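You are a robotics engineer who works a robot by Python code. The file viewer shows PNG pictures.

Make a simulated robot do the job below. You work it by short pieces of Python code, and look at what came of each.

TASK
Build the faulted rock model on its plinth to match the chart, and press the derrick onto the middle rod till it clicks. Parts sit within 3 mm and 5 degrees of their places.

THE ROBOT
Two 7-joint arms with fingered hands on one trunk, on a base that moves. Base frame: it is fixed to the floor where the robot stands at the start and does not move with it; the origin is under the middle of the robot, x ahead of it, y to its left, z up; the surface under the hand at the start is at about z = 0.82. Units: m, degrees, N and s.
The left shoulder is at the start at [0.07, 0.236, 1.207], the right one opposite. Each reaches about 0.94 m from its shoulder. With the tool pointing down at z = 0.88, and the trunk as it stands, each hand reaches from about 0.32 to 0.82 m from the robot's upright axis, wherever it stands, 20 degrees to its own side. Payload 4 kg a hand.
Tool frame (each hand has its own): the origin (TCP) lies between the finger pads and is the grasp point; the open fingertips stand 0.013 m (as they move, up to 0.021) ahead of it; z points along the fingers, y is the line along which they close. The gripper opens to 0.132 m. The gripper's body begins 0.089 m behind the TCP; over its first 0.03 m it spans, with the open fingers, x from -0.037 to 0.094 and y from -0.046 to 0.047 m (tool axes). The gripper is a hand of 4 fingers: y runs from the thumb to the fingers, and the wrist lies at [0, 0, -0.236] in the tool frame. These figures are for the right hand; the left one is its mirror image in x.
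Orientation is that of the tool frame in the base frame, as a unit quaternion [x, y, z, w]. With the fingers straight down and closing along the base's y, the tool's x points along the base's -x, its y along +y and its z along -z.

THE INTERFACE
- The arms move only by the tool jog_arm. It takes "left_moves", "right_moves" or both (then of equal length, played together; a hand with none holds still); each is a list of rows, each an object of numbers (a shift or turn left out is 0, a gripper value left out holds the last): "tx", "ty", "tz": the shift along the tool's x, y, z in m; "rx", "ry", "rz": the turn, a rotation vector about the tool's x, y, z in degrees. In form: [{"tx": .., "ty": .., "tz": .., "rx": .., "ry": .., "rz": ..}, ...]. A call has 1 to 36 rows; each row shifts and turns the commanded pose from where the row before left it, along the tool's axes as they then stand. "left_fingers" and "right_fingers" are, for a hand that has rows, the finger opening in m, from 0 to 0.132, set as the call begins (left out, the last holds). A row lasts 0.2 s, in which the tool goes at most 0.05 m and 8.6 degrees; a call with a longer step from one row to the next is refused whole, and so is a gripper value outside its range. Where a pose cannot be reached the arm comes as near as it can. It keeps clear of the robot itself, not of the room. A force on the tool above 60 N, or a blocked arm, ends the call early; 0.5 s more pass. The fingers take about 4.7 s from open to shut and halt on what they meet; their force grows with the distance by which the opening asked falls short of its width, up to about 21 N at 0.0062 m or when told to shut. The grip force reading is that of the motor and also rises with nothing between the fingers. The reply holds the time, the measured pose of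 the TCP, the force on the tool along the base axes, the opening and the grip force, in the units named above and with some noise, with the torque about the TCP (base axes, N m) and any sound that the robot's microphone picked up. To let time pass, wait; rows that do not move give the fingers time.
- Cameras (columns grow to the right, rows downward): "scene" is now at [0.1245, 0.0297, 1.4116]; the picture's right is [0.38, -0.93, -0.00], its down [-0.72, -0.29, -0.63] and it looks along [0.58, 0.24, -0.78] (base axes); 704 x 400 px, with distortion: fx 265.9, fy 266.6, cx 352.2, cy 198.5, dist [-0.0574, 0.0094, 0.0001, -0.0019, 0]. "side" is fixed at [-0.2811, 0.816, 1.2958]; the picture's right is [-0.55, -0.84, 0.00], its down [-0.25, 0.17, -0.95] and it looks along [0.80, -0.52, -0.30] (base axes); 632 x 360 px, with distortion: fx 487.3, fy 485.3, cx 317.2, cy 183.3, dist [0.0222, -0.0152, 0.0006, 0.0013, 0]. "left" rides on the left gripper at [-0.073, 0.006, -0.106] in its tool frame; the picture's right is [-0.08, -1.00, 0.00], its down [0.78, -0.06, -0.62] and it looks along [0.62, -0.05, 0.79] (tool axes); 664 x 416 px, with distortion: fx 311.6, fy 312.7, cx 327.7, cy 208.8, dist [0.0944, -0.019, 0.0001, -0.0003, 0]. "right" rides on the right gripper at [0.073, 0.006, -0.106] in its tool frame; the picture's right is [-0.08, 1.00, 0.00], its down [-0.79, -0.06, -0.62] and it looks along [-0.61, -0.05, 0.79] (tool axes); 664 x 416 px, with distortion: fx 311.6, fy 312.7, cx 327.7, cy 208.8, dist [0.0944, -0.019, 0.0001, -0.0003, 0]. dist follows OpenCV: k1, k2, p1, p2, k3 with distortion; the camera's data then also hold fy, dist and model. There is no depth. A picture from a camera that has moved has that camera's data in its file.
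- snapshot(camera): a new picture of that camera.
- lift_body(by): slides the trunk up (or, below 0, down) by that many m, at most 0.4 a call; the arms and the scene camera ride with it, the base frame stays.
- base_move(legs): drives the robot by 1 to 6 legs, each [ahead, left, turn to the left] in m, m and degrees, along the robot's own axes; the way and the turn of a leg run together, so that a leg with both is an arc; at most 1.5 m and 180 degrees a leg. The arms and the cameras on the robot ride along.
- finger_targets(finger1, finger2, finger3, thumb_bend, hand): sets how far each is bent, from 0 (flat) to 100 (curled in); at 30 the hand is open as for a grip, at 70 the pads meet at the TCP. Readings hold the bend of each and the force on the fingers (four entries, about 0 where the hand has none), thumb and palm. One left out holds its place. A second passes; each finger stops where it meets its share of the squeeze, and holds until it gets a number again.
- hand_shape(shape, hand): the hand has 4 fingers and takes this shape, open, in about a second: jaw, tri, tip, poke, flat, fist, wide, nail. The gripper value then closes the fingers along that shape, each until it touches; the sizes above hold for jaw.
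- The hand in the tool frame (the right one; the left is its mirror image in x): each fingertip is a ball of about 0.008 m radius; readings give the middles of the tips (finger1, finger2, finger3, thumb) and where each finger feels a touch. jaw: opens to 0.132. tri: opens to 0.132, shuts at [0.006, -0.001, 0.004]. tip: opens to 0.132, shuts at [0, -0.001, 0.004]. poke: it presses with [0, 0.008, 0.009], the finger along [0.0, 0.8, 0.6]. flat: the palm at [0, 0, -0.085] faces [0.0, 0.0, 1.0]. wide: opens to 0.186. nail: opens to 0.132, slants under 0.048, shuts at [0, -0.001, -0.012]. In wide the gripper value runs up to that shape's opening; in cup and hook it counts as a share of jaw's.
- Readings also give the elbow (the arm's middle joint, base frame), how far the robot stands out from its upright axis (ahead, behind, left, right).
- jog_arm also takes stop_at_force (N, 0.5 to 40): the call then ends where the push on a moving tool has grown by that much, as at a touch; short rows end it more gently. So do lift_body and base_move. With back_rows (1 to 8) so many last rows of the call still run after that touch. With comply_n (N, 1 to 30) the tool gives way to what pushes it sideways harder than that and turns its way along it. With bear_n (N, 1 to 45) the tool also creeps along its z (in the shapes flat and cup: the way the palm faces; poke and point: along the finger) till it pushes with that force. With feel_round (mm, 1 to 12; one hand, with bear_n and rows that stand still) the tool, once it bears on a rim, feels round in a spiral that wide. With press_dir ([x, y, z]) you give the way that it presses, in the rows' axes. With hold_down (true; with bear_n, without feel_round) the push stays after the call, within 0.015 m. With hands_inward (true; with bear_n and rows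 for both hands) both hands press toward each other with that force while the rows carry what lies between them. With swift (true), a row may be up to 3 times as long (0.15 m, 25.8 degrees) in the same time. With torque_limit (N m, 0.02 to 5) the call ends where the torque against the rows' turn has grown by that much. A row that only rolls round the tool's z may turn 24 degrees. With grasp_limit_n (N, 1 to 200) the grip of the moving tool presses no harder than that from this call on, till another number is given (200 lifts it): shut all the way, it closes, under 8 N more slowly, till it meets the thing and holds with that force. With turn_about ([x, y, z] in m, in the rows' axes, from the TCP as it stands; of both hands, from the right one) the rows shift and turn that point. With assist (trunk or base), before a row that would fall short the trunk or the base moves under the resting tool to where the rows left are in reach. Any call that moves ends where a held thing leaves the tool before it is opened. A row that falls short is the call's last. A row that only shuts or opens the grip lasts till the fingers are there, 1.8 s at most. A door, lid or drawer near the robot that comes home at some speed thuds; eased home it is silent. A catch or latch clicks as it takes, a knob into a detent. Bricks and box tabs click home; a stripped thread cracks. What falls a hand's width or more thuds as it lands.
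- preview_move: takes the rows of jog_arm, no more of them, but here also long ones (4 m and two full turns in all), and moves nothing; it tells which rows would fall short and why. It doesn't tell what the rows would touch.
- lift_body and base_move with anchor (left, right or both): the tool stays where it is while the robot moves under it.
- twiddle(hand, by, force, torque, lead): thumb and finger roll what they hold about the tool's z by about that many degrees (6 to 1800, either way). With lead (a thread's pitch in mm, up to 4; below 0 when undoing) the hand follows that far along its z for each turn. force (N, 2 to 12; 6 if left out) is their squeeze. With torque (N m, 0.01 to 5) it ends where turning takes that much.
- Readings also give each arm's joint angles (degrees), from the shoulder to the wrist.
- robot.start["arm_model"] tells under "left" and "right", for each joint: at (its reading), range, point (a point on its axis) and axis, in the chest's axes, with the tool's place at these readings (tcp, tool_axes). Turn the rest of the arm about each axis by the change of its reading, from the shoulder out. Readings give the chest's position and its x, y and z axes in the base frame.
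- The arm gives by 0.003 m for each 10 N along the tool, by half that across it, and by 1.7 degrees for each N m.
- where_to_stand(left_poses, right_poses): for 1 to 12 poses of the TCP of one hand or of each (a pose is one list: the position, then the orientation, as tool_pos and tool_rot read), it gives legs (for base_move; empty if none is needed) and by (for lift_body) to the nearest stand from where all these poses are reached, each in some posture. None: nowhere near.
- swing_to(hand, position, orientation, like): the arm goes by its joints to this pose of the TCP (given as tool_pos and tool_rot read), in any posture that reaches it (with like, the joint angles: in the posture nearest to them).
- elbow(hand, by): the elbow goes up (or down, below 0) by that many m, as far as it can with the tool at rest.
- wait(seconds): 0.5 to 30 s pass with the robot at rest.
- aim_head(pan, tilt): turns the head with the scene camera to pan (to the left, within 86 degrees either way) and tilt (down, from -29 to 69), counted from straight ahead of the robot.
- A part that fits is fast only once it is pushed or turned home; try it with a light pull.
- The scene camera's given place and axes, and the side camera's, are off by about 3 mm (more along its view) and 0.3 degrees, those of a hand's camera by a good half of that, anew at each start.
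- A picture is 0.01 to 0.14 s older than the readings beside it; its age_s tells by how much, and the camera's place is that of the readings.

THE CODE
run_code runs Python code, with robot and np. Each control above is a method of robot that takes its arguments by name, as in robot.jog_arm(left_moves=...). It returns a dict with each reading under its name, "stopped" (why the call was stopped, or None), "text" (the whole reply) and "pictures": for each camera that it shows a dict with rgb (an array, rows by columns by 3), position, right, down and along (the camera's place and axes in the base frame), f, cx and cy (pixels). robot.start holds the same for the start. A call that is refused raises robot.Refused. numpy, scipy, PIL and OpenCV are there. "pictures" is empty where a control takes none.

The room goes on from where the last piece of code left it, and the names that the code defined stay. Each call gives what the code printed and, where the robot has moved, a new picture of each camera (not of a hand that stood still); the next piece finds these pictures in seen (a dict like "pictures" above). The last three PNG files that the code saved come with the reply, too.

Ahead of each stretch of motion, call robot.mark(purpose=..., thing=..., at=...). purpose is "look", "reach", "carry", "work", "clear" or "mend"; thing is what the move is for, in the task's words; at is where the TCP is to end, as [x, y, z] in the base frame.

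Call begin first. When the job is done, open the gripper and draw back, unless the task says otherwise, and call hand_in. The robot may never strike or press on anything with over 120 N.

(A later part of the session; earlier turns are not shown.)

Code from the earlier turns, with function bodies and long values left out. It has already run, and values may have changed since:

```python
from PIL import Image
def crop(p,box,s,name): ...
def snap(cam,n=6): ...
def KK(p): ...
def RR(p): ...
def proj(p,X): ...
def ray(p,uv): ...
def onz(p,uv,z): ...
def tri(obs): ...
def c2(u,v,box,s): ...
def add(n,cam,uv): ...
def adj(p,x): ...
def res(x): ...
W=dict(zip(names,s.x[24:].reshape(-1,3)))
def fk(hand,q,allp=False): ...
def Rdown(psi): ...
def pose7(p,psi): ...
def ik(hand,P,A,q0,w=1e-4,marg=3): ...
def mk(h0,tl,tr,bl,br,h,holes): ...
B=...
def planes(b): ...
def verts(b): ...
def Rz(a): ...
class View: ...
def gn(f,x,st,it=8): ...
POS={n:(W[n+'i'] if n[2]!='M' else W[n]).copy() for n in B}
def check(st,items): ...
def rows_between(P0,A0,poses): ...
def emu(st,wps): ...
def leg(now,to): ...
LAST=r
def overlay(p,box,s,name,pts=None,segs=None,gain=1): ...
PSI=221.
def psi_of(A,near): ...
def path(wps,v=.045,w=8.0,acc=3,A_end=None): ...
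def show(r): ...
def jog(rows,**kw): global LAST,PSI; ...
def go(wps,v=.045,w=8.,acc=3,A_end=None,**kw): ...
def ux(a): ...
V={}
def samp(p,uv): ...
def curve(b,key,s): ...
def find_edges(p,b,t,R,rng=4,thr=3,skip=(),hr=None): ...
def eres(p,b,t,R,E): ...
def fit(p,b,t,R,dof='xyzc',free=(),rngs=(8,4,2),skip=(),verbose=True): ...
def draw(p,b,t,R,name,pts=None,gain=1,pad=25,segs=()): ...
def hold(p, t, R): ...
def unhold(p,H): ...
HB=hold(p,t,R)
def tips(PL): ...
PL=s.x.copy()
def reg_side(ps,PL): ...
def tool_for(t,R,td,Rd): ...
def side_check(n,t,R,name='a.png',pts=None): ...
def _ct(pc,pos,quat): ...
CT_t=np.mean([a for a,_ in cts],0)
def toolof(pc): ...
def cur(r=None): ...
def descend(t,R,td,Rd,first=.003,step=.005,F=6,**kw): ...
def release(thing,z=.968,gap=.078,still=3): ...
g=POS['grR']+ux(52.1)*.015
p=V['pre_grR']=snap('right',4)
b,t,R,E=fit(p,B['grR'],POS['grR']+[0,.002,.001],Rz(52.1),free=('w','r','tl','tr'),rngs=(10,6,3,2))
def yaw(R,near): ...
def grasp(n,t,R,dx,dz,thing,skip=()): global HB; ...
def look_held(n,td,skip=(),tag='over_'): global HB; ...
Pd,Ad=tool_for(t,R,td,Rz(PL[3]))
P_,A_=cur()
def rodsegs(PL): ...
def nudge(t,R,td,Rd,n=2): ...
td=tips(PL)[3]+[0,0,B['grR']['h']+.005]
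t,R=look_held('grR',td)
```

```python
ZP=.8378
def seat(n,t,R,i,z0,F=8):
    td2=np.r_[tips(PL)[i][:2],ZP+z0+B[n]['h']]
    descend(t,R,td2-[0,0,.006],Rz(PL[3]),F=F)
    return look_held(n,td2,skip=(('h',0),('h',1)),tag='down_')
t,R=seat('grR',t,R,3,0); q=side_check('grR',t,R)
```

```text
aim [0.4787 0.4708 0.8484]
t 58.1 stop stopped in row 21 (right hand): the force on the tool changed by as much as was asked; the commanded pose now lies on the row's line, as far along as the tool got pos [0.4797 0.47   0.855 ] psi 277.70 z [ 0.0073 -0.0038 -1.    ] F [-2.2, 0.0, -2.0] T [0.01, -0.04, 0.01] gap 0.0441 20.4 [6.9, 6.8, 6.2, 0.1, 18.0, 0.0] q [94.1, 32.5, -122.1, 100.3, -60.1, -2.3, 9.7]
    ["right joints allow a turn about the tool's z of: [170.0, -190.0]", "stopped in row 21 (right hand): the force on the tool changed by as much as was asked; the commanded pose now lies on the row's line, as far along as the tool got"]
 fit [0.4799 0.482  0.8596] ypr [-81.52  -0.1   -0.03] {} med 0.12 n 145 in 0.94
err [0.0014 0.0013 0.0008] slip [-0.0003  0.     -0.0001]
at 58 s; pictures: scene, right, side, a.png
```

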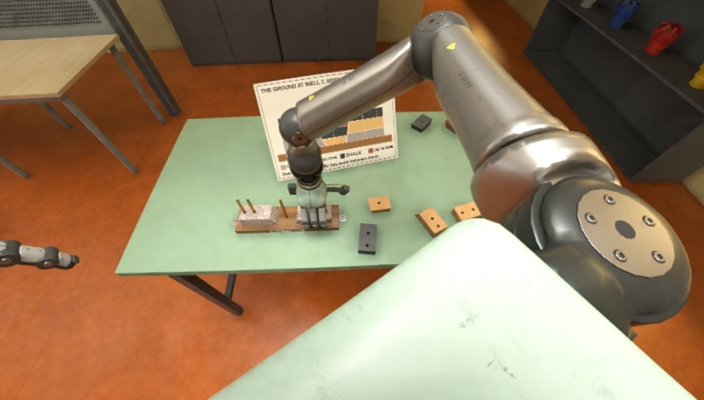

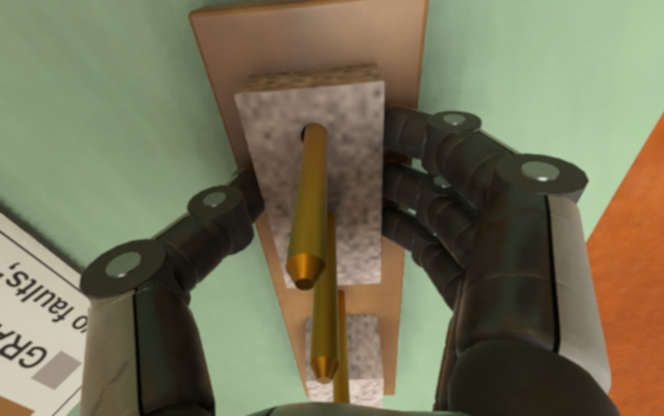

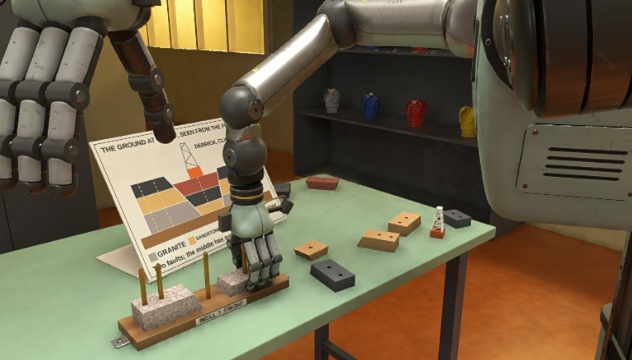

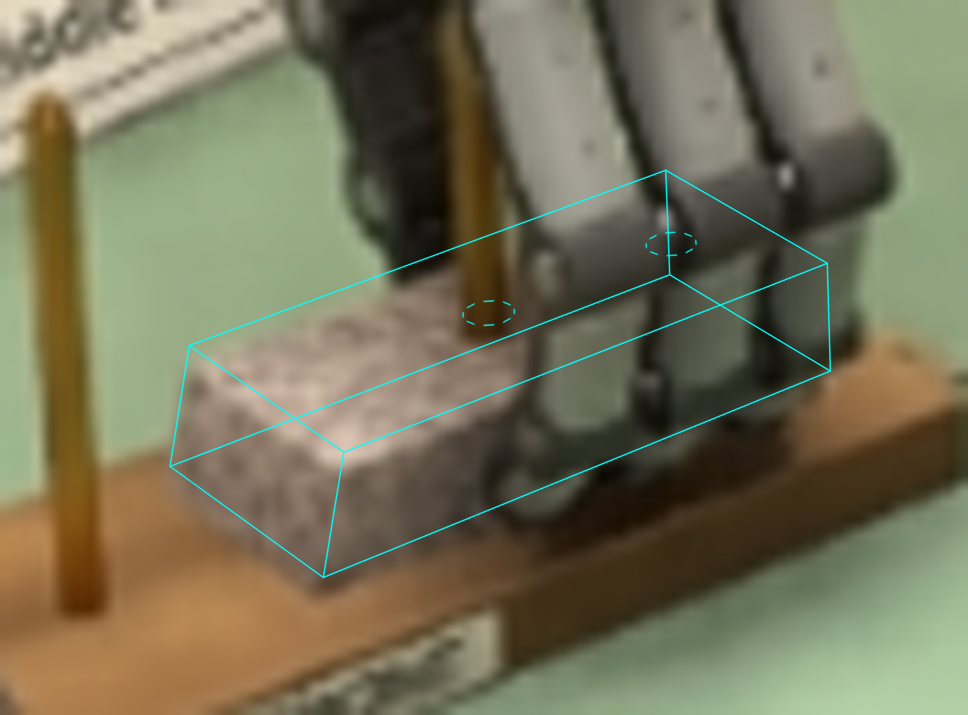

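```python
def pre(n,thing,psi,via=None,dz=.062,free=('w','r','tl','tr'),dx=.012):
    g=POS[n]+[-.001,.003,0]+ux(psi)*dx+[0,0,dz]
    robot.mark(purpose='reach',thing=thing,at=[g[0],g[1],POS[n][2]-.004])
    go(([via] if via else [])+[(g,psi)])
    p=V['pre_'+n]=snap('right',4)
    b,t,R,E=fit(p,B[n],POS[n]+[-.001,.003,.002],Rz(psi),dof='xyc',rngs=(14,8),verbose=False)
    b,t,R,E=fit(p,B[n],t,R,free=free,rngs=(6,3,2)); draw(p,b,t,R,'a.png',gain=2 if n[:2]=='sh' else 1); return b,t,R
release('right granite block',z=.955)
V['up_grR']=snap('right',4)
b,t,R=pre('saL','left sandstone block',394.3,via=([.51,.30,.955],335))
overlay(V['up_grR'],(240,0,420,400),3,'b.png',pts=tips(PL))
```

```text
t 61.2 stop None pos [0.4799 0.4706 0.9538] psi 277.54 z [ 0. -0. -1.] F [-0.6, 0.5, 0.5] T [-0.02, 0.02, 0.0] gap 0.0764 0.1 [0.0, 0.0, 0.0, 0.1, 0.1, 0.0] q [104.7, 36.0, -117.5, 107.5, -68.7, 5.7, 13.1]
    ["right joints allow a turn about the tool's z of: [160.0, -190.0]"]
17 rows; aim [0.51   0.1424 0.9076] 394.3
t 65.0 stop None pos [0.5112 0.1411 0.9036] psi 394.30 z [-0.0056  0.0046 -1.    ] F [0.4, 0.8, -0.7] T [0.01, 0.03, 0.01] gap 0.0764 0.1 [0.0, 0.0, 0.0, 0.1, 0.0, 0.0] q [102.6, 95.8, -120.3, 124.8, -75.7, -10.9, -145.6]
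    ["right joints allow a turn about the tool's z of: [310.0, -20.0]"]
 fit [0.5007 0.1382 0.8498] ypr [34.26  0.    0.  ] {'w': np.float64(47.47), 'r': np.float64(4.11), 'tl': np.float64(-41.64), 'tr': np.float64(32.12)} med 0.09 n 196 in 1.0
at 65 s; pictures: scene, right, side, a.png, b.png
```

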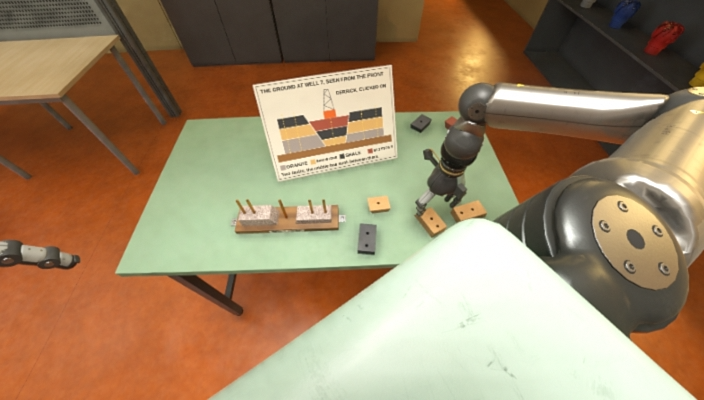

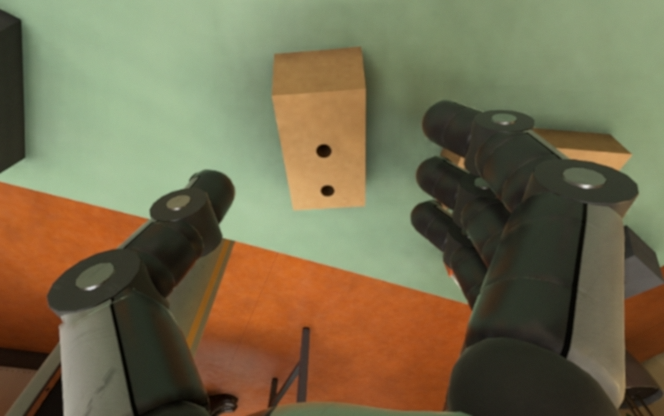

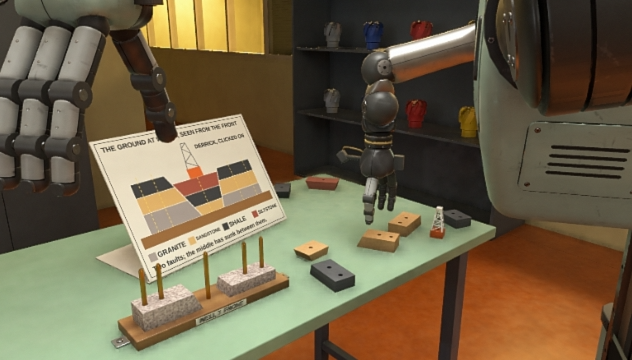

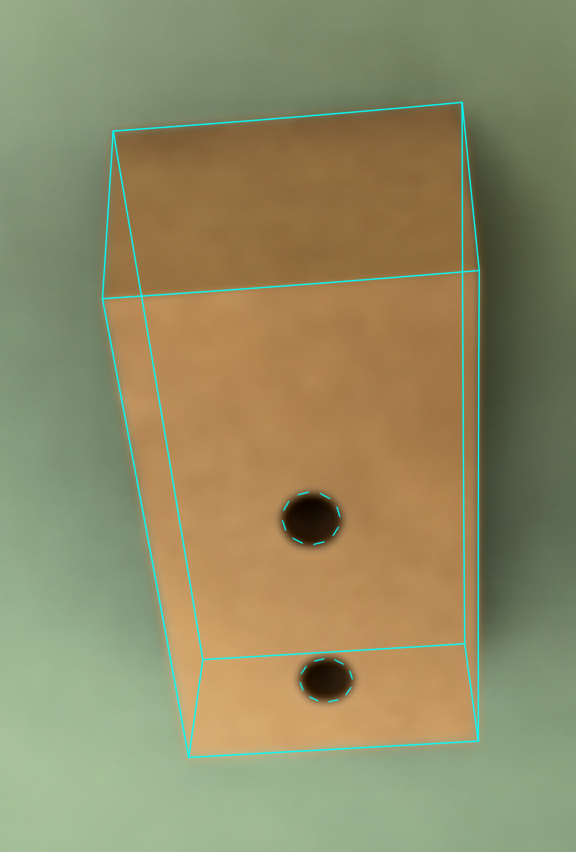

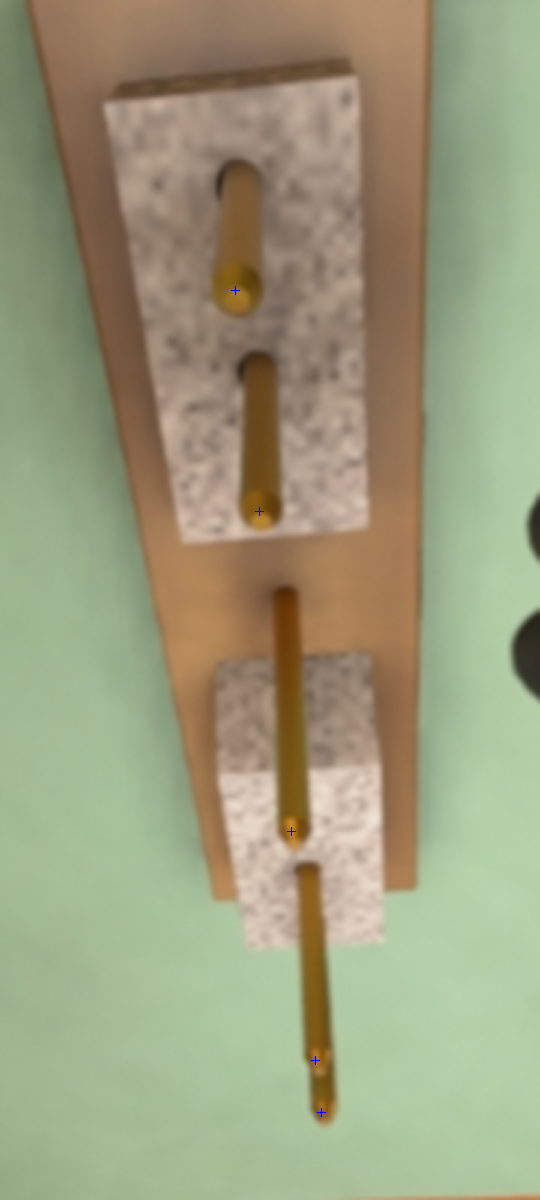

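```python
PL[2]+=.0015; PL[:3]+=ux(PL[3])*.0005
def grasp(n,t,R,dx,dz,thing,skip=()):
    global HB
    y=yaw(R,PSI); g=t+ux(y)*dx+[0,0,dz]
    robot.mark(purpose='reach',thing=thing,at=g.tolist())
    go([(g+[0,0,.035],y),(g,y)],v=.02,acc=2,right_fingers=.066)
    assert abs(LAST['right_contact_force'][2])<4
    jog([{}]*5,right_fingers=0.038); print(LAST.get('right_touch'))
    p=V['held_'+n]=snap('right',3)
    b,t,R,E=fit(p,B[n],t,R,dof='xyzc',rngs=(12,8,4),skip=skip,verbose=False)
    b,t,R,E=fit(p,B[n],t,R,dof='xyzabc',rngs=(3,2),skip=skip); HB=hold(p,t,R)
    assert LAST['right_finger_force']>12 and .04<LAST['right_finger_gap']<.05
    return t,R
B['saL'].update(tl=-.042,bl=-.042,tr=.0324,br=.0455,r=.0042)
t,R=grasp('saL',t,R,-.006,-.008,'left sandstone block')
td=tips(PL)[1]+[0,0,B['saL']['h']+.010]
Pd,Ad=tool_for(t,R,td,Rz(PL[3])); P_,A_=cur()
robot.mark(purpose='carry',thing='left sandstone block',at=[Pd[0],Pd[1],.892])
go([(P_+[0,0,.07],PSI-3),([.50,.36,.98],330),(Pd+[.003,-.025,.016],281),(Pd,psi_of(Ad,278))],A_end=Ad)
t,R=look_held('saL',td); draw(V['over_saL'],B['saL'],t,R,'b.png'); q=side_check('saL',t,R,pts=tips(PL)[:2])
```

```text
5 rows; aim [0.4957 0.1348 0.8418] 394.26
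t 67.0 stop None pos [0.4953 0.1347 0.8389] psi 394.30 z [ 0.0031 -0.0032 -1.    ] F [-0.2, 0.6, -0.4] T [0.03, -0.03, 0.0] gap 0.0656 0.1 [0.0, 0.1, 0.0, 0.1, 0.1, 0.0] q [94.3, 92.4, -127.0, 121.8, -61.4, -17.1, -148.2]
    ["right joints allow a turn about the tool's z of: [320.0, -20.0]"]
t 68.8 stop None pos [0.4954 0.1345 0.8384] psi 394.19 z [ 0.0056 -0.0046 -1.    ] F [-0.2, 0.1, 0.6] T [-0.03, -0.03, 0.01] gap 0.0439 20.0 [6.7, 6.3, 6.6, 0.0, 18.9, 0.1] q [94.2, 92.3, -127.1, 121.7, -61.4, -17.2, -148.1]
    ["right joints allow a turn about the tool's z of: [320.0, -20.0]"]
[[0.0232, 0.0232, 0.0048], [-0.0002, 0.0244, 0.0045], [-0.0233, 0.0235, 0.0055], [-0.0002, -0.0242, 0.0027]]
 fit [0.4993 0.1377 0.849 ] ypr [34.07  0.11  0.46] {} med 0.11 n 230 in 0.95
18 rows; aim [0.4527 0.6489 0.9652] 278.57
t 73.6 stop None pos [0.4523 0.6503 0.9661] psi 278.60 z [-0.0115  0.002  -0.9999] F [-0.5, -0.2, -2.6] T [0.02, 0.02, 0.0] gap 0.0439 19.7 [6.2, 6.1, 6.2, 0.1, 18.5, 0.0] q [100.5, 6.6, -114.7, 71.4, -70.4, 17.8, 7.9]
    ["right joints allow a turn about the tool's z of: [170.0, -200.0]"]
 fit [0.4563 0.646  0.9729] ypr [-81.59   0.45   0.  ] {} med 0.17 n 230 in 0.94
err [-0.0014  0.0018 -0.    ] slip [-0.0002 -0.0001  0.0001]
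at 74 s; pictures: scene, right, side, b.png, a.png
```

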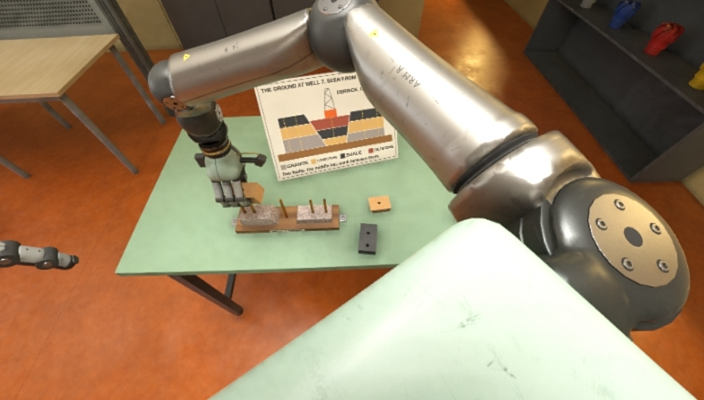

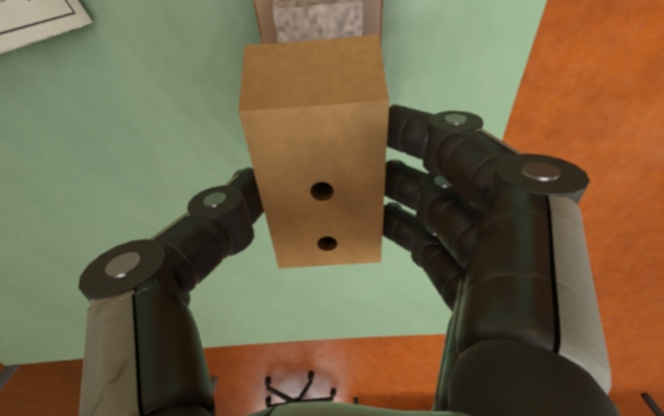

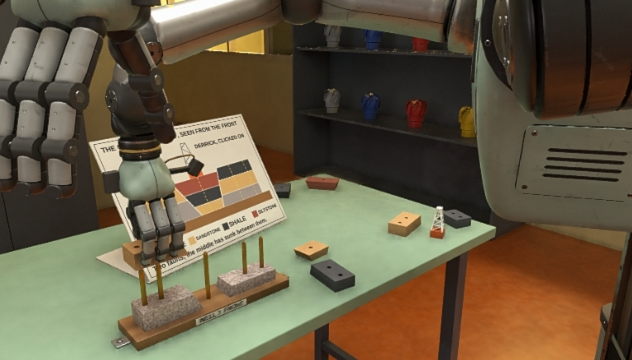

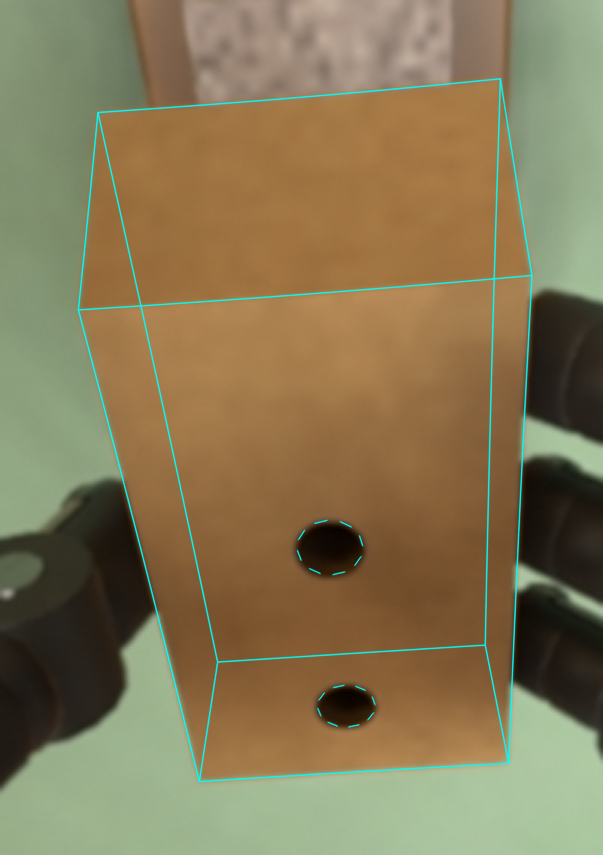

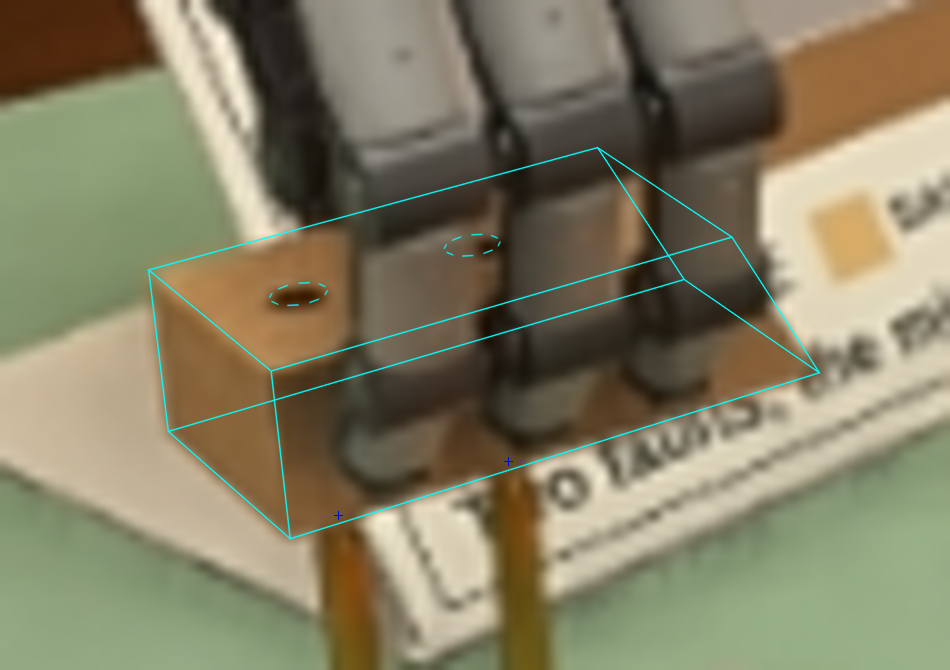

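```python
t,R=seat('saL',t,R,1,.034); q=side_check('saL',t,R)
```

```text
aim [0.4526 0.6488 0.8861]
t 78.1 stop stopped in row 18 (right hand): the force on the tool changed by as much as was asked; the commanded pose now lies on the row's line, as far along as the tool got pos [0.4507 0.6484 0.8907] psi 278.60 z [-0.0109 -0.0065 -0.9999] F [2.7, 1.6, 0.1] T [0.01, -0.07, -0.01] gap 0.0443 20.9 [6.1, 6.0, 6.2, 0.1, 20.3, 0.0] q [93.1, 4.7, -117.3, 67.0, -66.0, 13.6, 6.8]
    ["right joints allow a turn about the tool's z of: [170.0, -200.0]", "stopped in row 18 (right hand): the force on the tool changed by as much as was asked; the commanded pose now lies on the row's line, as far along as the tool got"]
 fit [0.4537 0.6442 0.8995] ypr [-81.45   0.13   0.16] {} med 0.11 n 180 in 0.99
err [-0.     -0.001  -0.0003] slip [-0.0004  0.0001 -0.    ]
at 78 s; pictures: scene, right, side, a.png
```

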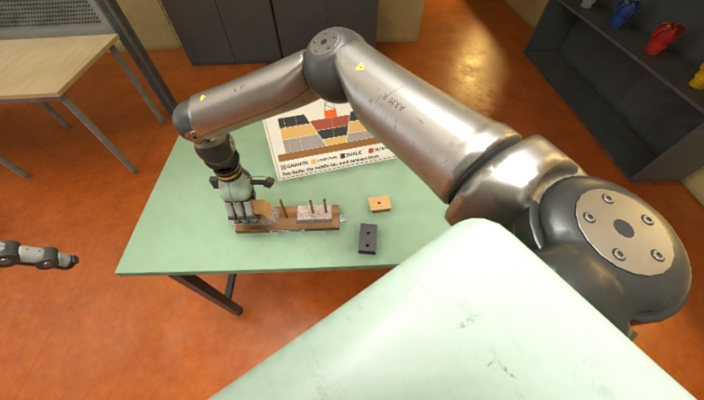

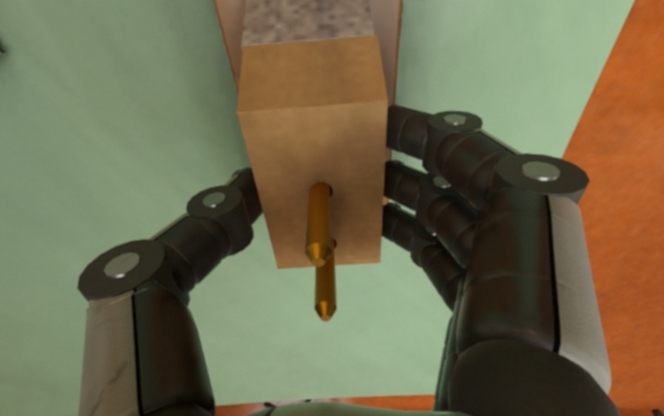

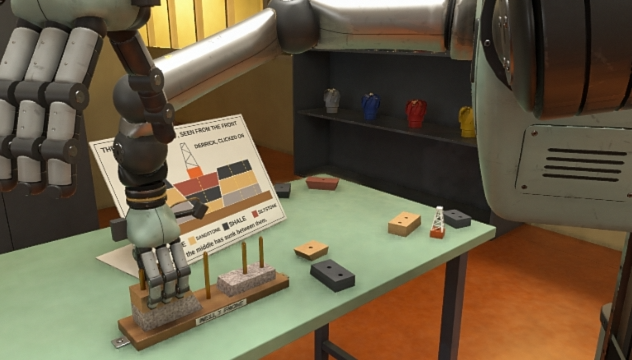

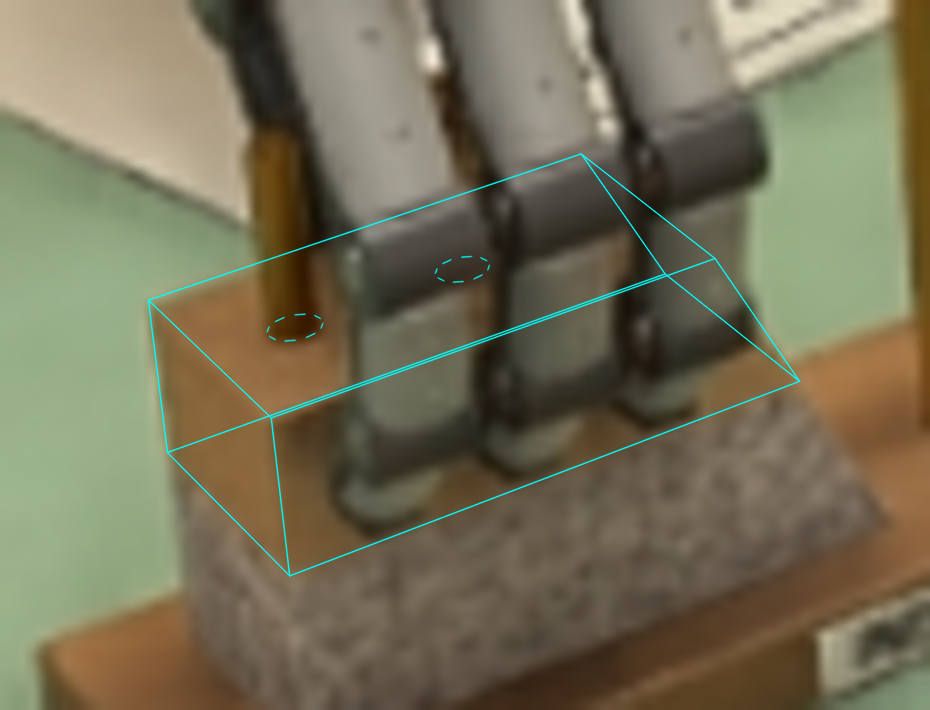

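```python
release('left sandstone block',z=.968,gap=.066,still=2)
b,t,R=pre('saR','right sandstone block',113.5,via=([.52,.28,.975],180),dz=.075,dx=.018)
p=V['pre_saR']; Image.fromarray(p['rgb']).resize((1328,832),Image.BICUBIC).save('b.png')
ps=snap('side',6); crop(ps,(370,160,480,250),10,'c.png')
print((W['dtop']-POS['saR'])@Rz(113.5))
```

```text
t 80.8 stop None pos [0.4505 0.6491 0.965 ] psi 278.60 z [-0.0037 -0.0074 -1.    ] F [-0.6, 0.4, 0.4] T [0.0, 0.01, 0.01] gap 0.065 0.1 [0.0, 0.1, 0.0, 0.0, 0.0, 0.0] q [100.0, 6.5, -113.4, 71.4, -72.1, 16.6, 7.8]
    ["right joints allow a turn about the tool's z of: [170.0, -200.0]"]
23 rows; aim [0.5377 0.0259 0.92  ] 113.5
t 85.9 stop None pos [0.5383 0.0251 0.9153] psi 113.26 z [ 0.0016  0.0061 -1.    ] F [0.6, -0.1, -0.6] T [0.04, 0.02, 0.03] gap 0.0651 0.1 [0.0, 0.0, 0.1, 0.1, 0.0, 0.0] q [80.0, 109.5, -98.6, 116.3, -71.9, -4.9, 113.6]
    ["right joints allow a turn about the tool's z of: [60.0, -290.0]"]
 fit [0.5433 0.0101 0.8515] ypr [113.65   0.     0.  ] {'w': np.float64(47.1), 'r': np.float64(4.32), 'tl': np.float64(-35.68), 'tr': np.float64(52.92)} med 0.09 n 181 in 0.9
[0.006  0.0844 0.0486]
at 86 s; pictures: scene, right, side, a.png, b.png, c.png
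```

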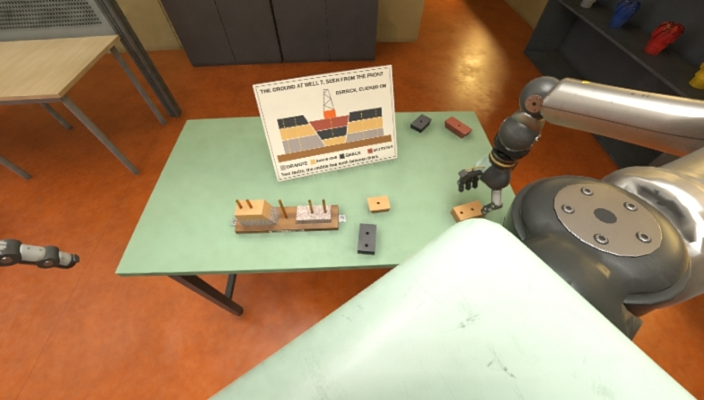

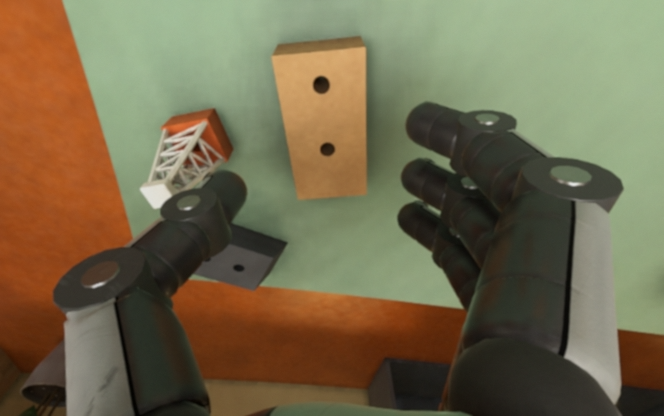

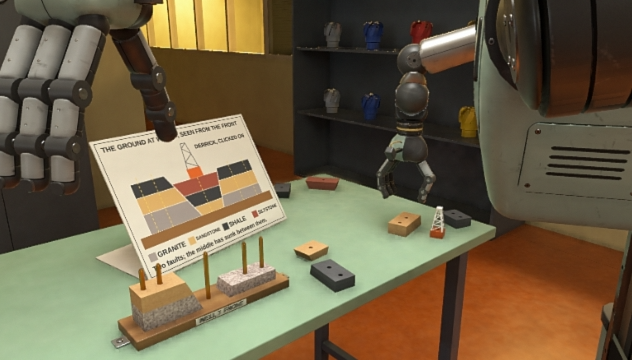

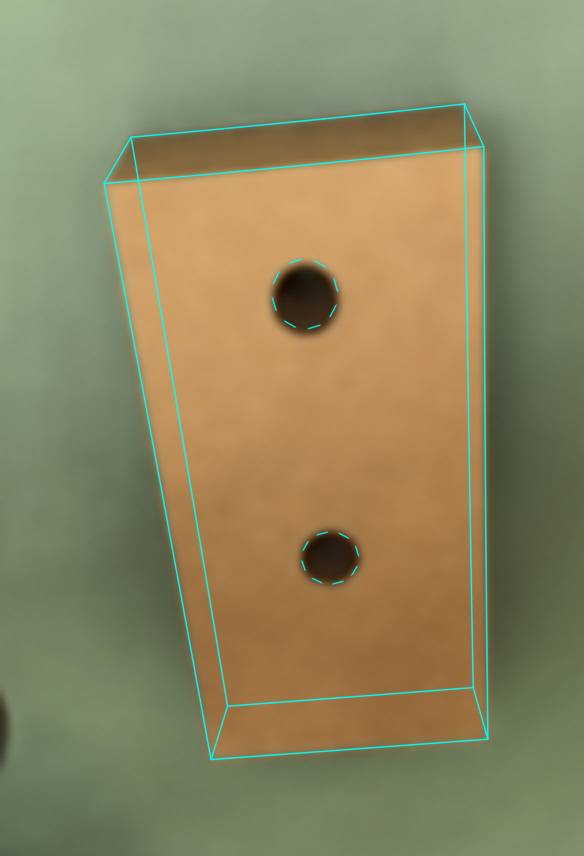

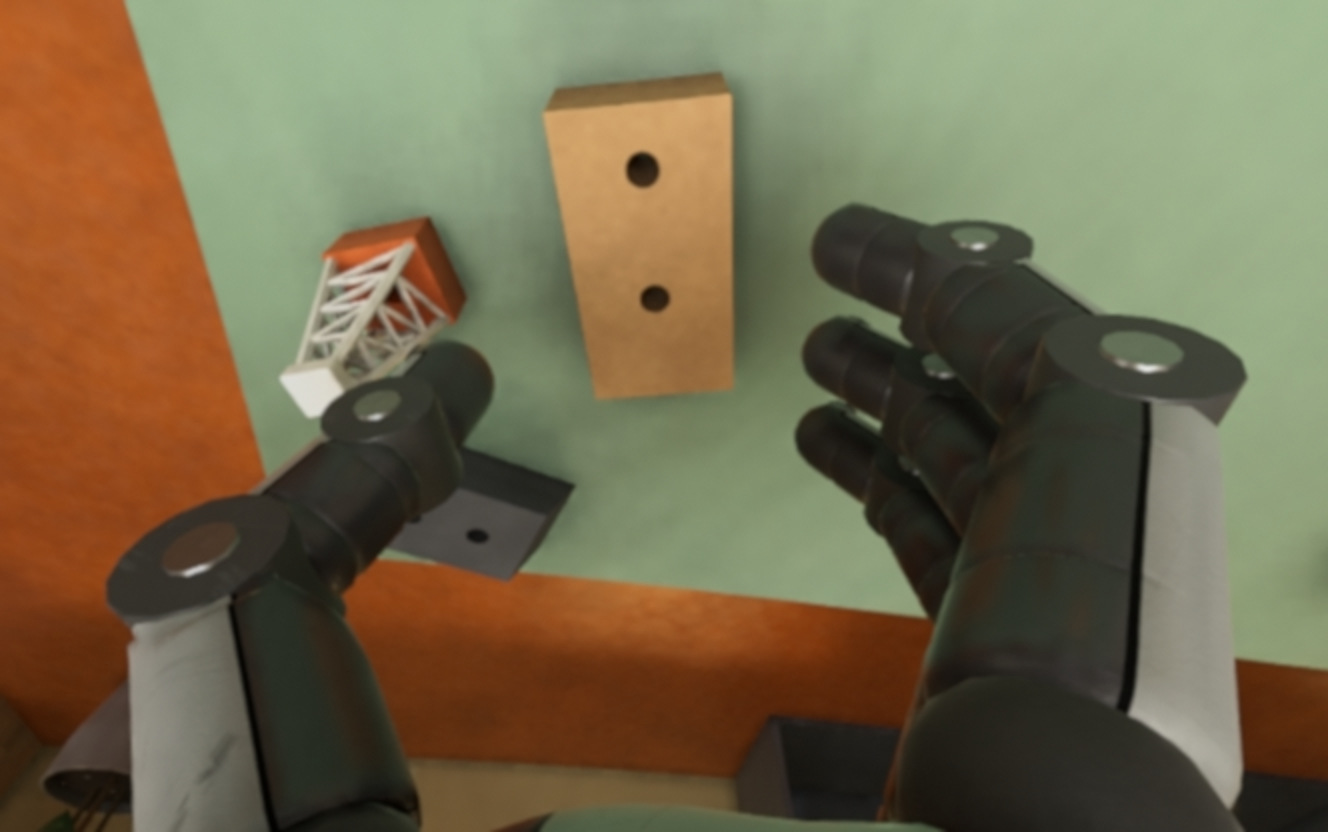

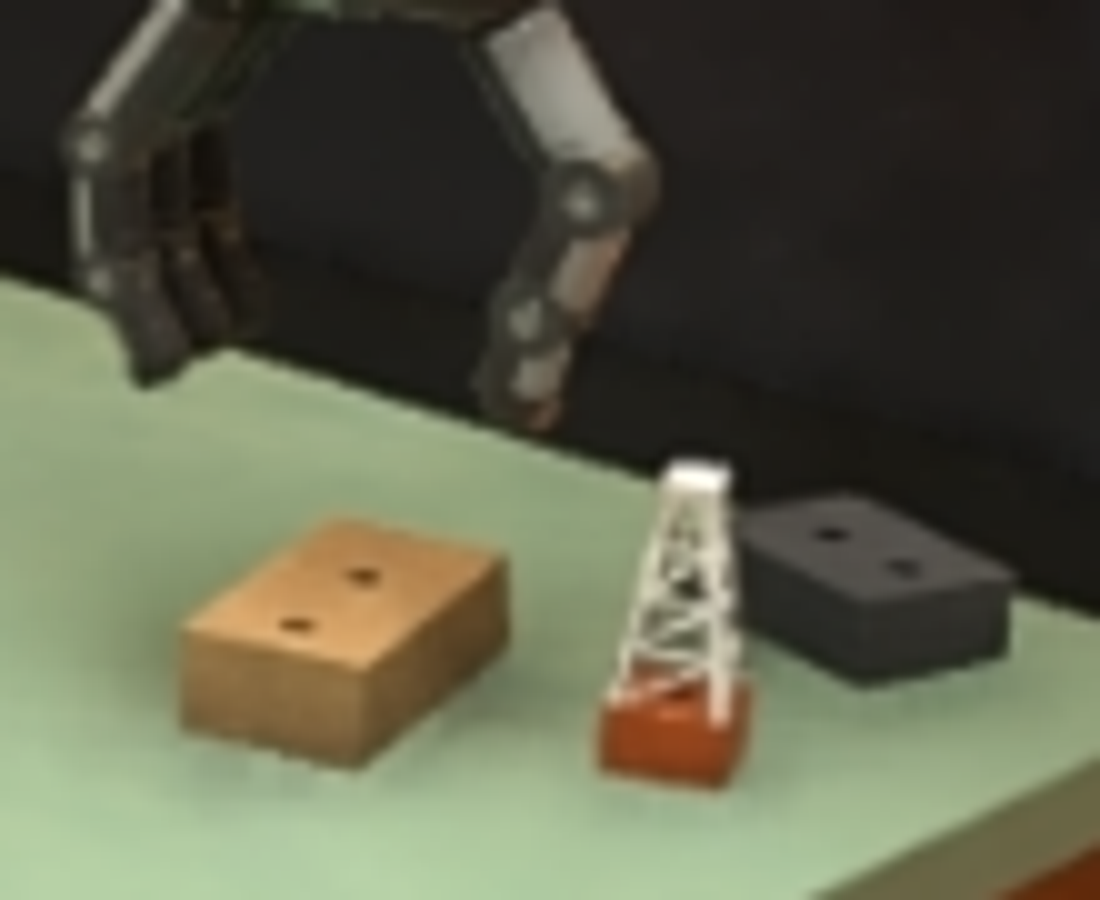

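```python
B['saR'].update(tr=.054,br=.054,tl=-.0364); B['shR'].update(tr=.054,br=.054,tl=-.0302,bl=-.0364); B['shL'].update(tl=-.042,bl=-.042,br=.0324,tr=.0215)
b,t,R,E=fit(p,B['saR'],t,R,free=('r','tl','h'))
h2=lambda u:c2(*u,(0,0),2)
for nm,us,z in [('base bottom',[(344,234),(430,217),(466,299)],.82),('base top',[(324,255),(414,238),(454,323)],.839),('cap',[(280,378),(323,367),(311,418)],.896)]:
    X=onz(p,[h2(u) for u in us],z); print(nm,X,(X-t)@R,np.linalg.norm(np.diff(X,axis=0),axis=1),np.degrees(np.arctan2(*np.diff(X,axis=0)[:,1::-1].T)))
P_,A_=cur()
for u in [(108,590),(200,548),(322,420),(376,405)]:
    d=A_.T@ray(p,h2(u))[0]
    print(u,[CT_t+d*(x-CT_t[0])/d[0] for x in (.008,.011)])
```

```text
fit [0.5439 0.0085 0.8481] ypr [113.64   0.     0.  ] {'r': np.float64(4.42), 'tl': np.float64(-36.35), 'h': np.float64(27.37)} med 0.09 n 181 in 0.99
base bottom [[ 0.4447 -0.0165  0.82  ]
 [ 0.4702 -0.0014  0.82  ]
 [ 0.485  -0.027   0.82  ]] [[ 0.0169  0.1008 -0.0281]
 [ 0.0205  0.0714 -0.0281]
 [-0.0089  0.0681 -0.0281]] [0.0296 0.0296] [ 30.6443 -59.9999]
base top [[ 0.4459 -0.015   0.839 ]
 [ 0.4705 -0.0006  0.839 ]
 [ 0.4853 -0.0258  0.839 ]] [[ 0.0178  0.0992 -0.0091]
 [ 0.0211  0.0708 -0.0091]
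 [-0.0079  0.0674 -0.0091]] [0.0286 0.0293] [ 30.3922 -59.724 ]
cap [[ 0.4579 -0.0174  0.896 ]
 [ 0.4671 -0.011   0.896 ]
 [ 0.4646 -0.0279  0.896 ]] [[ 0.0107  0.0891  0.0479]
 [ 0.013   0.0781  0.0479]
 [-0.0016  0.0872  0.0479]] [0.0113 0.0171] [ 35.0223 -98.3716]
(108, 590) [array([ 0.008 , -0.0699, -0.0526]), array([ 0.011 , -0.0664, -0.0551])]
(200, 548) [array([ 0.008 , -0.062 , -0.0465]), array([ 0.011 , -0.0588, -0.0492])]
(322, 420) [array([ 0.008 , -0.0575, -0.0184]), array([ 0.011 , -0.0545, -0.0225])]
(376, 405) [array([ 0.008 , -0.0494, -0.0148]), array([ 0.011 , -0.0468, -0.0191])]
at 86 s; pictures: none, as the robot has not moved
```

```python
DER=np.array([.465,-.0215,.839]); DYAW=30.3
t,R=grasp('saR',t+R@[0,-.002,0],R,.022,-.007,'right sandstone block')
td=tips(PL)[3]+[0,0,B['saR']['h']+.010]
Pd,Ad=tool_for(t,R,td,Rz(PL[3])); P_,A_=cur()
robot.mark(purpose='carry',thing='right sandstone block',at=[Pd[0],Pd[1],.88])
go([(P_+[.012,.008,.08],PSI+1),([.53,.27,.975],205),(Pd+[.004,-.025,.016],274),(Pd,psi_of(Ad,278))],A_end=Ad)
t,R=look_held('saR',td); draw(V['over_saR'],B['saR'],t,R,'b.png',pts=tips(PL),segs=rodsegs(PL)); q=side_check('saR',t,R,pts=tips(PL)[3:])
```

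```text
5 rows; aim [0.5369 0.0294 0.8411] 113.64
t 87.4 stop None pos [0.5375 0.0295 0.8388] psi 113.67 z [-0.0023  0.0039 -1.    ] F [0.9, -0.9, 0.6] T [-0.01, 0.01, -0.01] gap 0.0651 0.1 [0.0, 0.0, 0.0, 0.0, 0.0, 0.1] q [74.6, 102.8, -109.2, 110.6, -56.3, -8.0, 111.9]
    ["right joints allow a turn about the tool's z of: [60.0, -280.0]"]
t 90.5 stop None pos [0.5368 0.0302 0.8396] psi 113.83 z [ 0.0033  0.005  -1.    ] F [1.0, -0.9, 0.3] T [-0.01, -0.08, 0.0] gap 0.0429 17.4 [5.9, 5.7, 5.8, 0.0, 17.7, 0.1] q [74.6, 102.8, -109.2, 110.8, -56.1, -8.2, 112.1]
    ["right joints allow a turn about the tool's z of: [60.0, -280.0]"]
[[0.0225, 0.0242, 0.0042], [-0.0003, 0.0237, 0.0045], [-0.0229, 0.0234, 0.0047], [-0.0001, -0.0239, 0.0035]]
 fit [0.5435 0.0101 0.8462] ypr [113.29   0.22   0.32] {} med 0.18 n 211 in 0.97
24 rows; aim [0.4808 0.4605 0.9528] 278.82
t 96.4 stop None pos [0.4815 0.461  0.9542] psi 278.76 z [-0.015  -0.0082 -0.9999] F [0.1, 0.1, -1.8] T [-0.07, -0.04, 0.01] gap 0.0428 16.0 [5.6, 5.0, 5.2, 0.0, 15.8, 0.0] q [105.0, 37.1, -117.9, 107.8, -68.7, 6.6, 11.0]
    ["right joints allow a turn about the tool's z of: [160.0, -190.0]"]
 fit [0.4772 0.4834 0.961 ] ypr [-81.58  -0.74  -0.56] {} med 0.15 n 212 in 0.98
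err [-0.0009 -0.0011  0.0006] slip [-0.     -0.0003  0.0006]
at 96 s; pictures: scene, right, side, b.png, a.png
```

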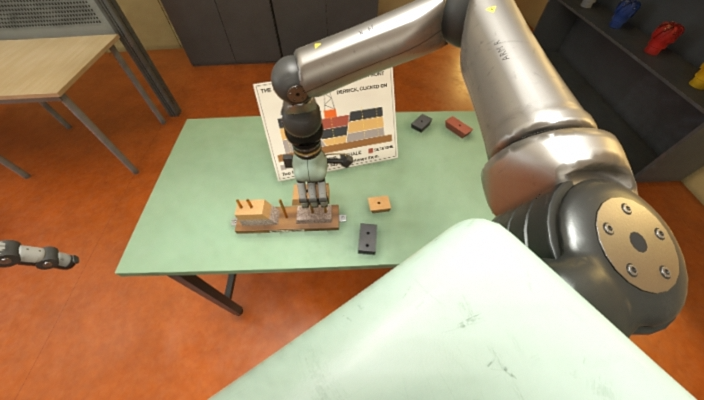

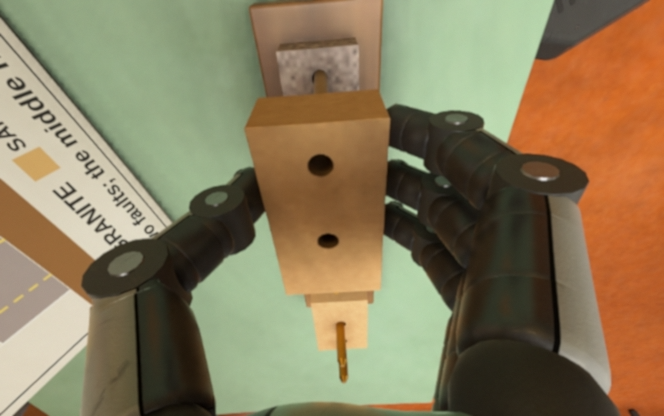

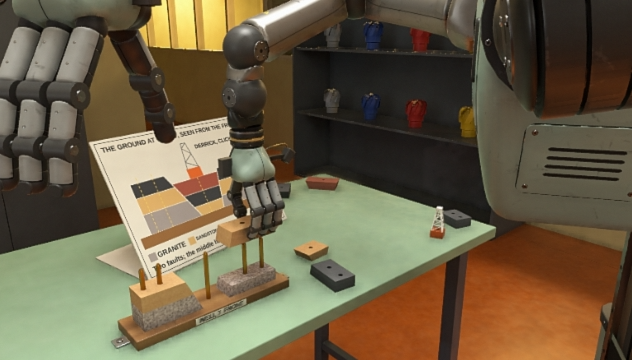

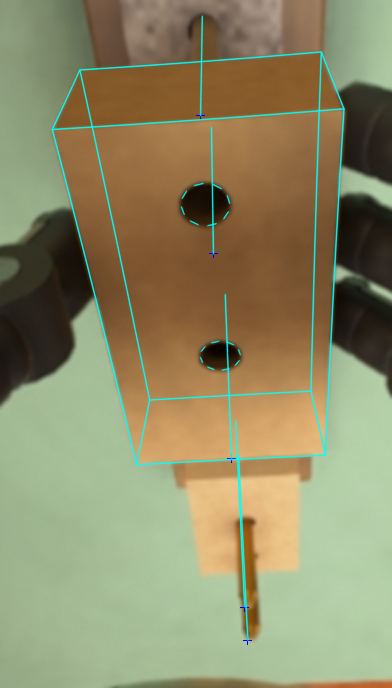

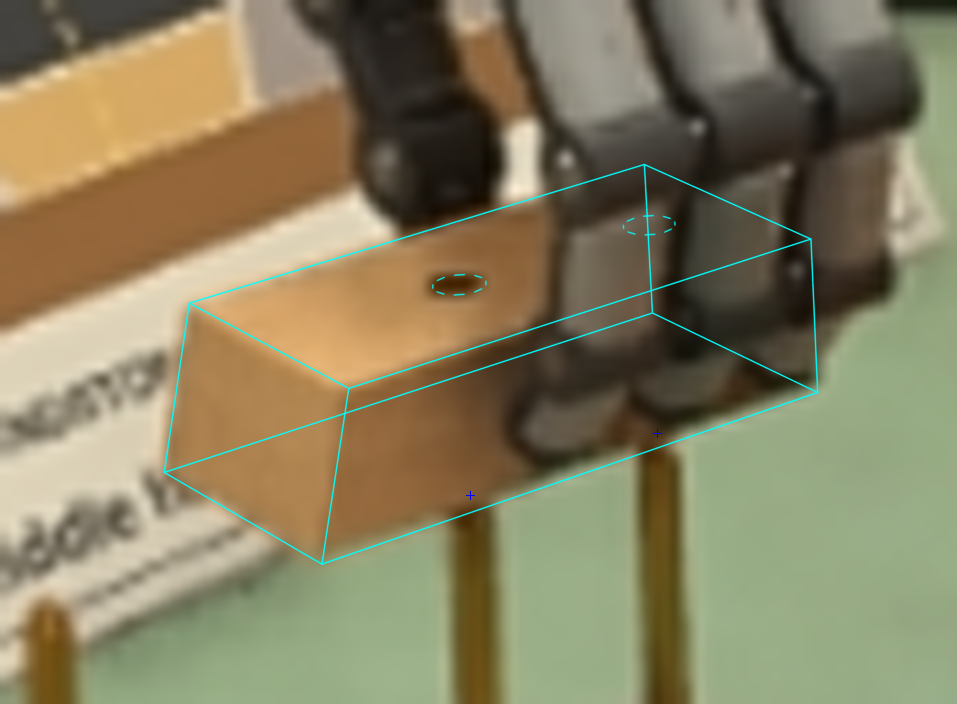

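```python
t,R=seat('saR',t,R,3,.021); q=side_check('saR',t,R,name='b.png')
assert abs(t[2]-(ZP+.049))<.002
release('right sandstone block',z=.955,gap=.066,still=2)
b,t,R=pre('shL','left shale block',351.5,via=([.55,.04,.96],335),dz=.07,free=('r','tr','h'))
```

```text
aim [0.4807 0.4604 0.8735]
t 100.7 stop stopped in row 18 (right hand): the force on the tool changed by as much as was asked; the commanded pose now lies on the row's line, as far along as the tool got pos [0.48   0.4595 0.8791] psi 278.76 z [-0.01    0.0007 -0.9999] F [0.4, -0.5, -2.8] T [0.01, -0.02, -0.01] gap 0.0427 15.7 [5.5, 5.3, 5.4, 0.0, 16.3, 0.0] q [96.7, 35.5, -121.2, 103.5, -62.0, -0.4, 8.4]
    ["right joints allow a turn about the tool's z of: [170.0, -190.0]", "stopped in row 18 (right hand): the force on the tool changed by as much as was asked; the commanded pose now lies on the row's line, as far along as the tool got"]
 fit [0.4791 0.4826 0.8864] ypr [-81.69   0.2    0.28] {} med 0.16 n 157 in 0.99
err [ 0.0002  0.0006 -0.0004] slip [ 0.0001  0.0001 -0.0004]
t 103.3 stop None pos [0.4821 0.4605 0.9541] psi 278.92 z [-0.0002  0.0028 -1.    ] F [0.4, 0.0, 0.5] T [-0.03, -0.02, 0.01] gap 0.0656 0.1 [0.0, 0.0, 0.0, 0.1, 0.0, 0.0] q [104.2, 37.8, -116.9, 108.3, -69.2, 4.9, 11.1]
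    ["right joints allow a turn about the tool's z of: [160.0, -190.0]"]
right hand would fall short: row 8, 9, 10, 11, 12, 13, 14, 15, 16 (row 8: joint 3, 5 at its end (1 is at the shoulder); short by 0.012 m and 1.0 degrees; another posture of the arm reaches the last pose; with assist the robot looks for a place from which the rows are in reach)
right fingertips at the last pose, as now bent (base frame): [[0.54, -0.169, 0.907], [0.517, -0.165, 0.907], [0.495, -0.162, 0.906], [0.529, -0.083, 0.909]]
Traceback (most recent call last):
  File "code31", line 5, in <module>
    b,t,R=pre('shL','left shale block',351.5,via=([.55,.04,.96],335),dz=.07,free=('r','tr','h'))
          ~~~^^^^^^^^^^^^^^^^^^^^^^^^^^^^^^^^^^^^^^^^^^^^^^^^^^^^^^^^^^^^^^^^^^^^^^^^^^^^^^^^^^^
  File "code25", line 5, in pre
    go(([via] if via else [])+[(g,psi)])
    ~~^^^^^^^^^^^^^^^^^^^^^^^^^^^^^^^^^^
  File "code11", line 40, in go
    if not t.startswith('every row'): print(t); raise RuntimeError('reach')
                                                ^^^^^^^^^^^^^^^^^^^^^^^^^^^
RuntimeError: reach
at 103 s; pictures: scene, right, side, b.png
```

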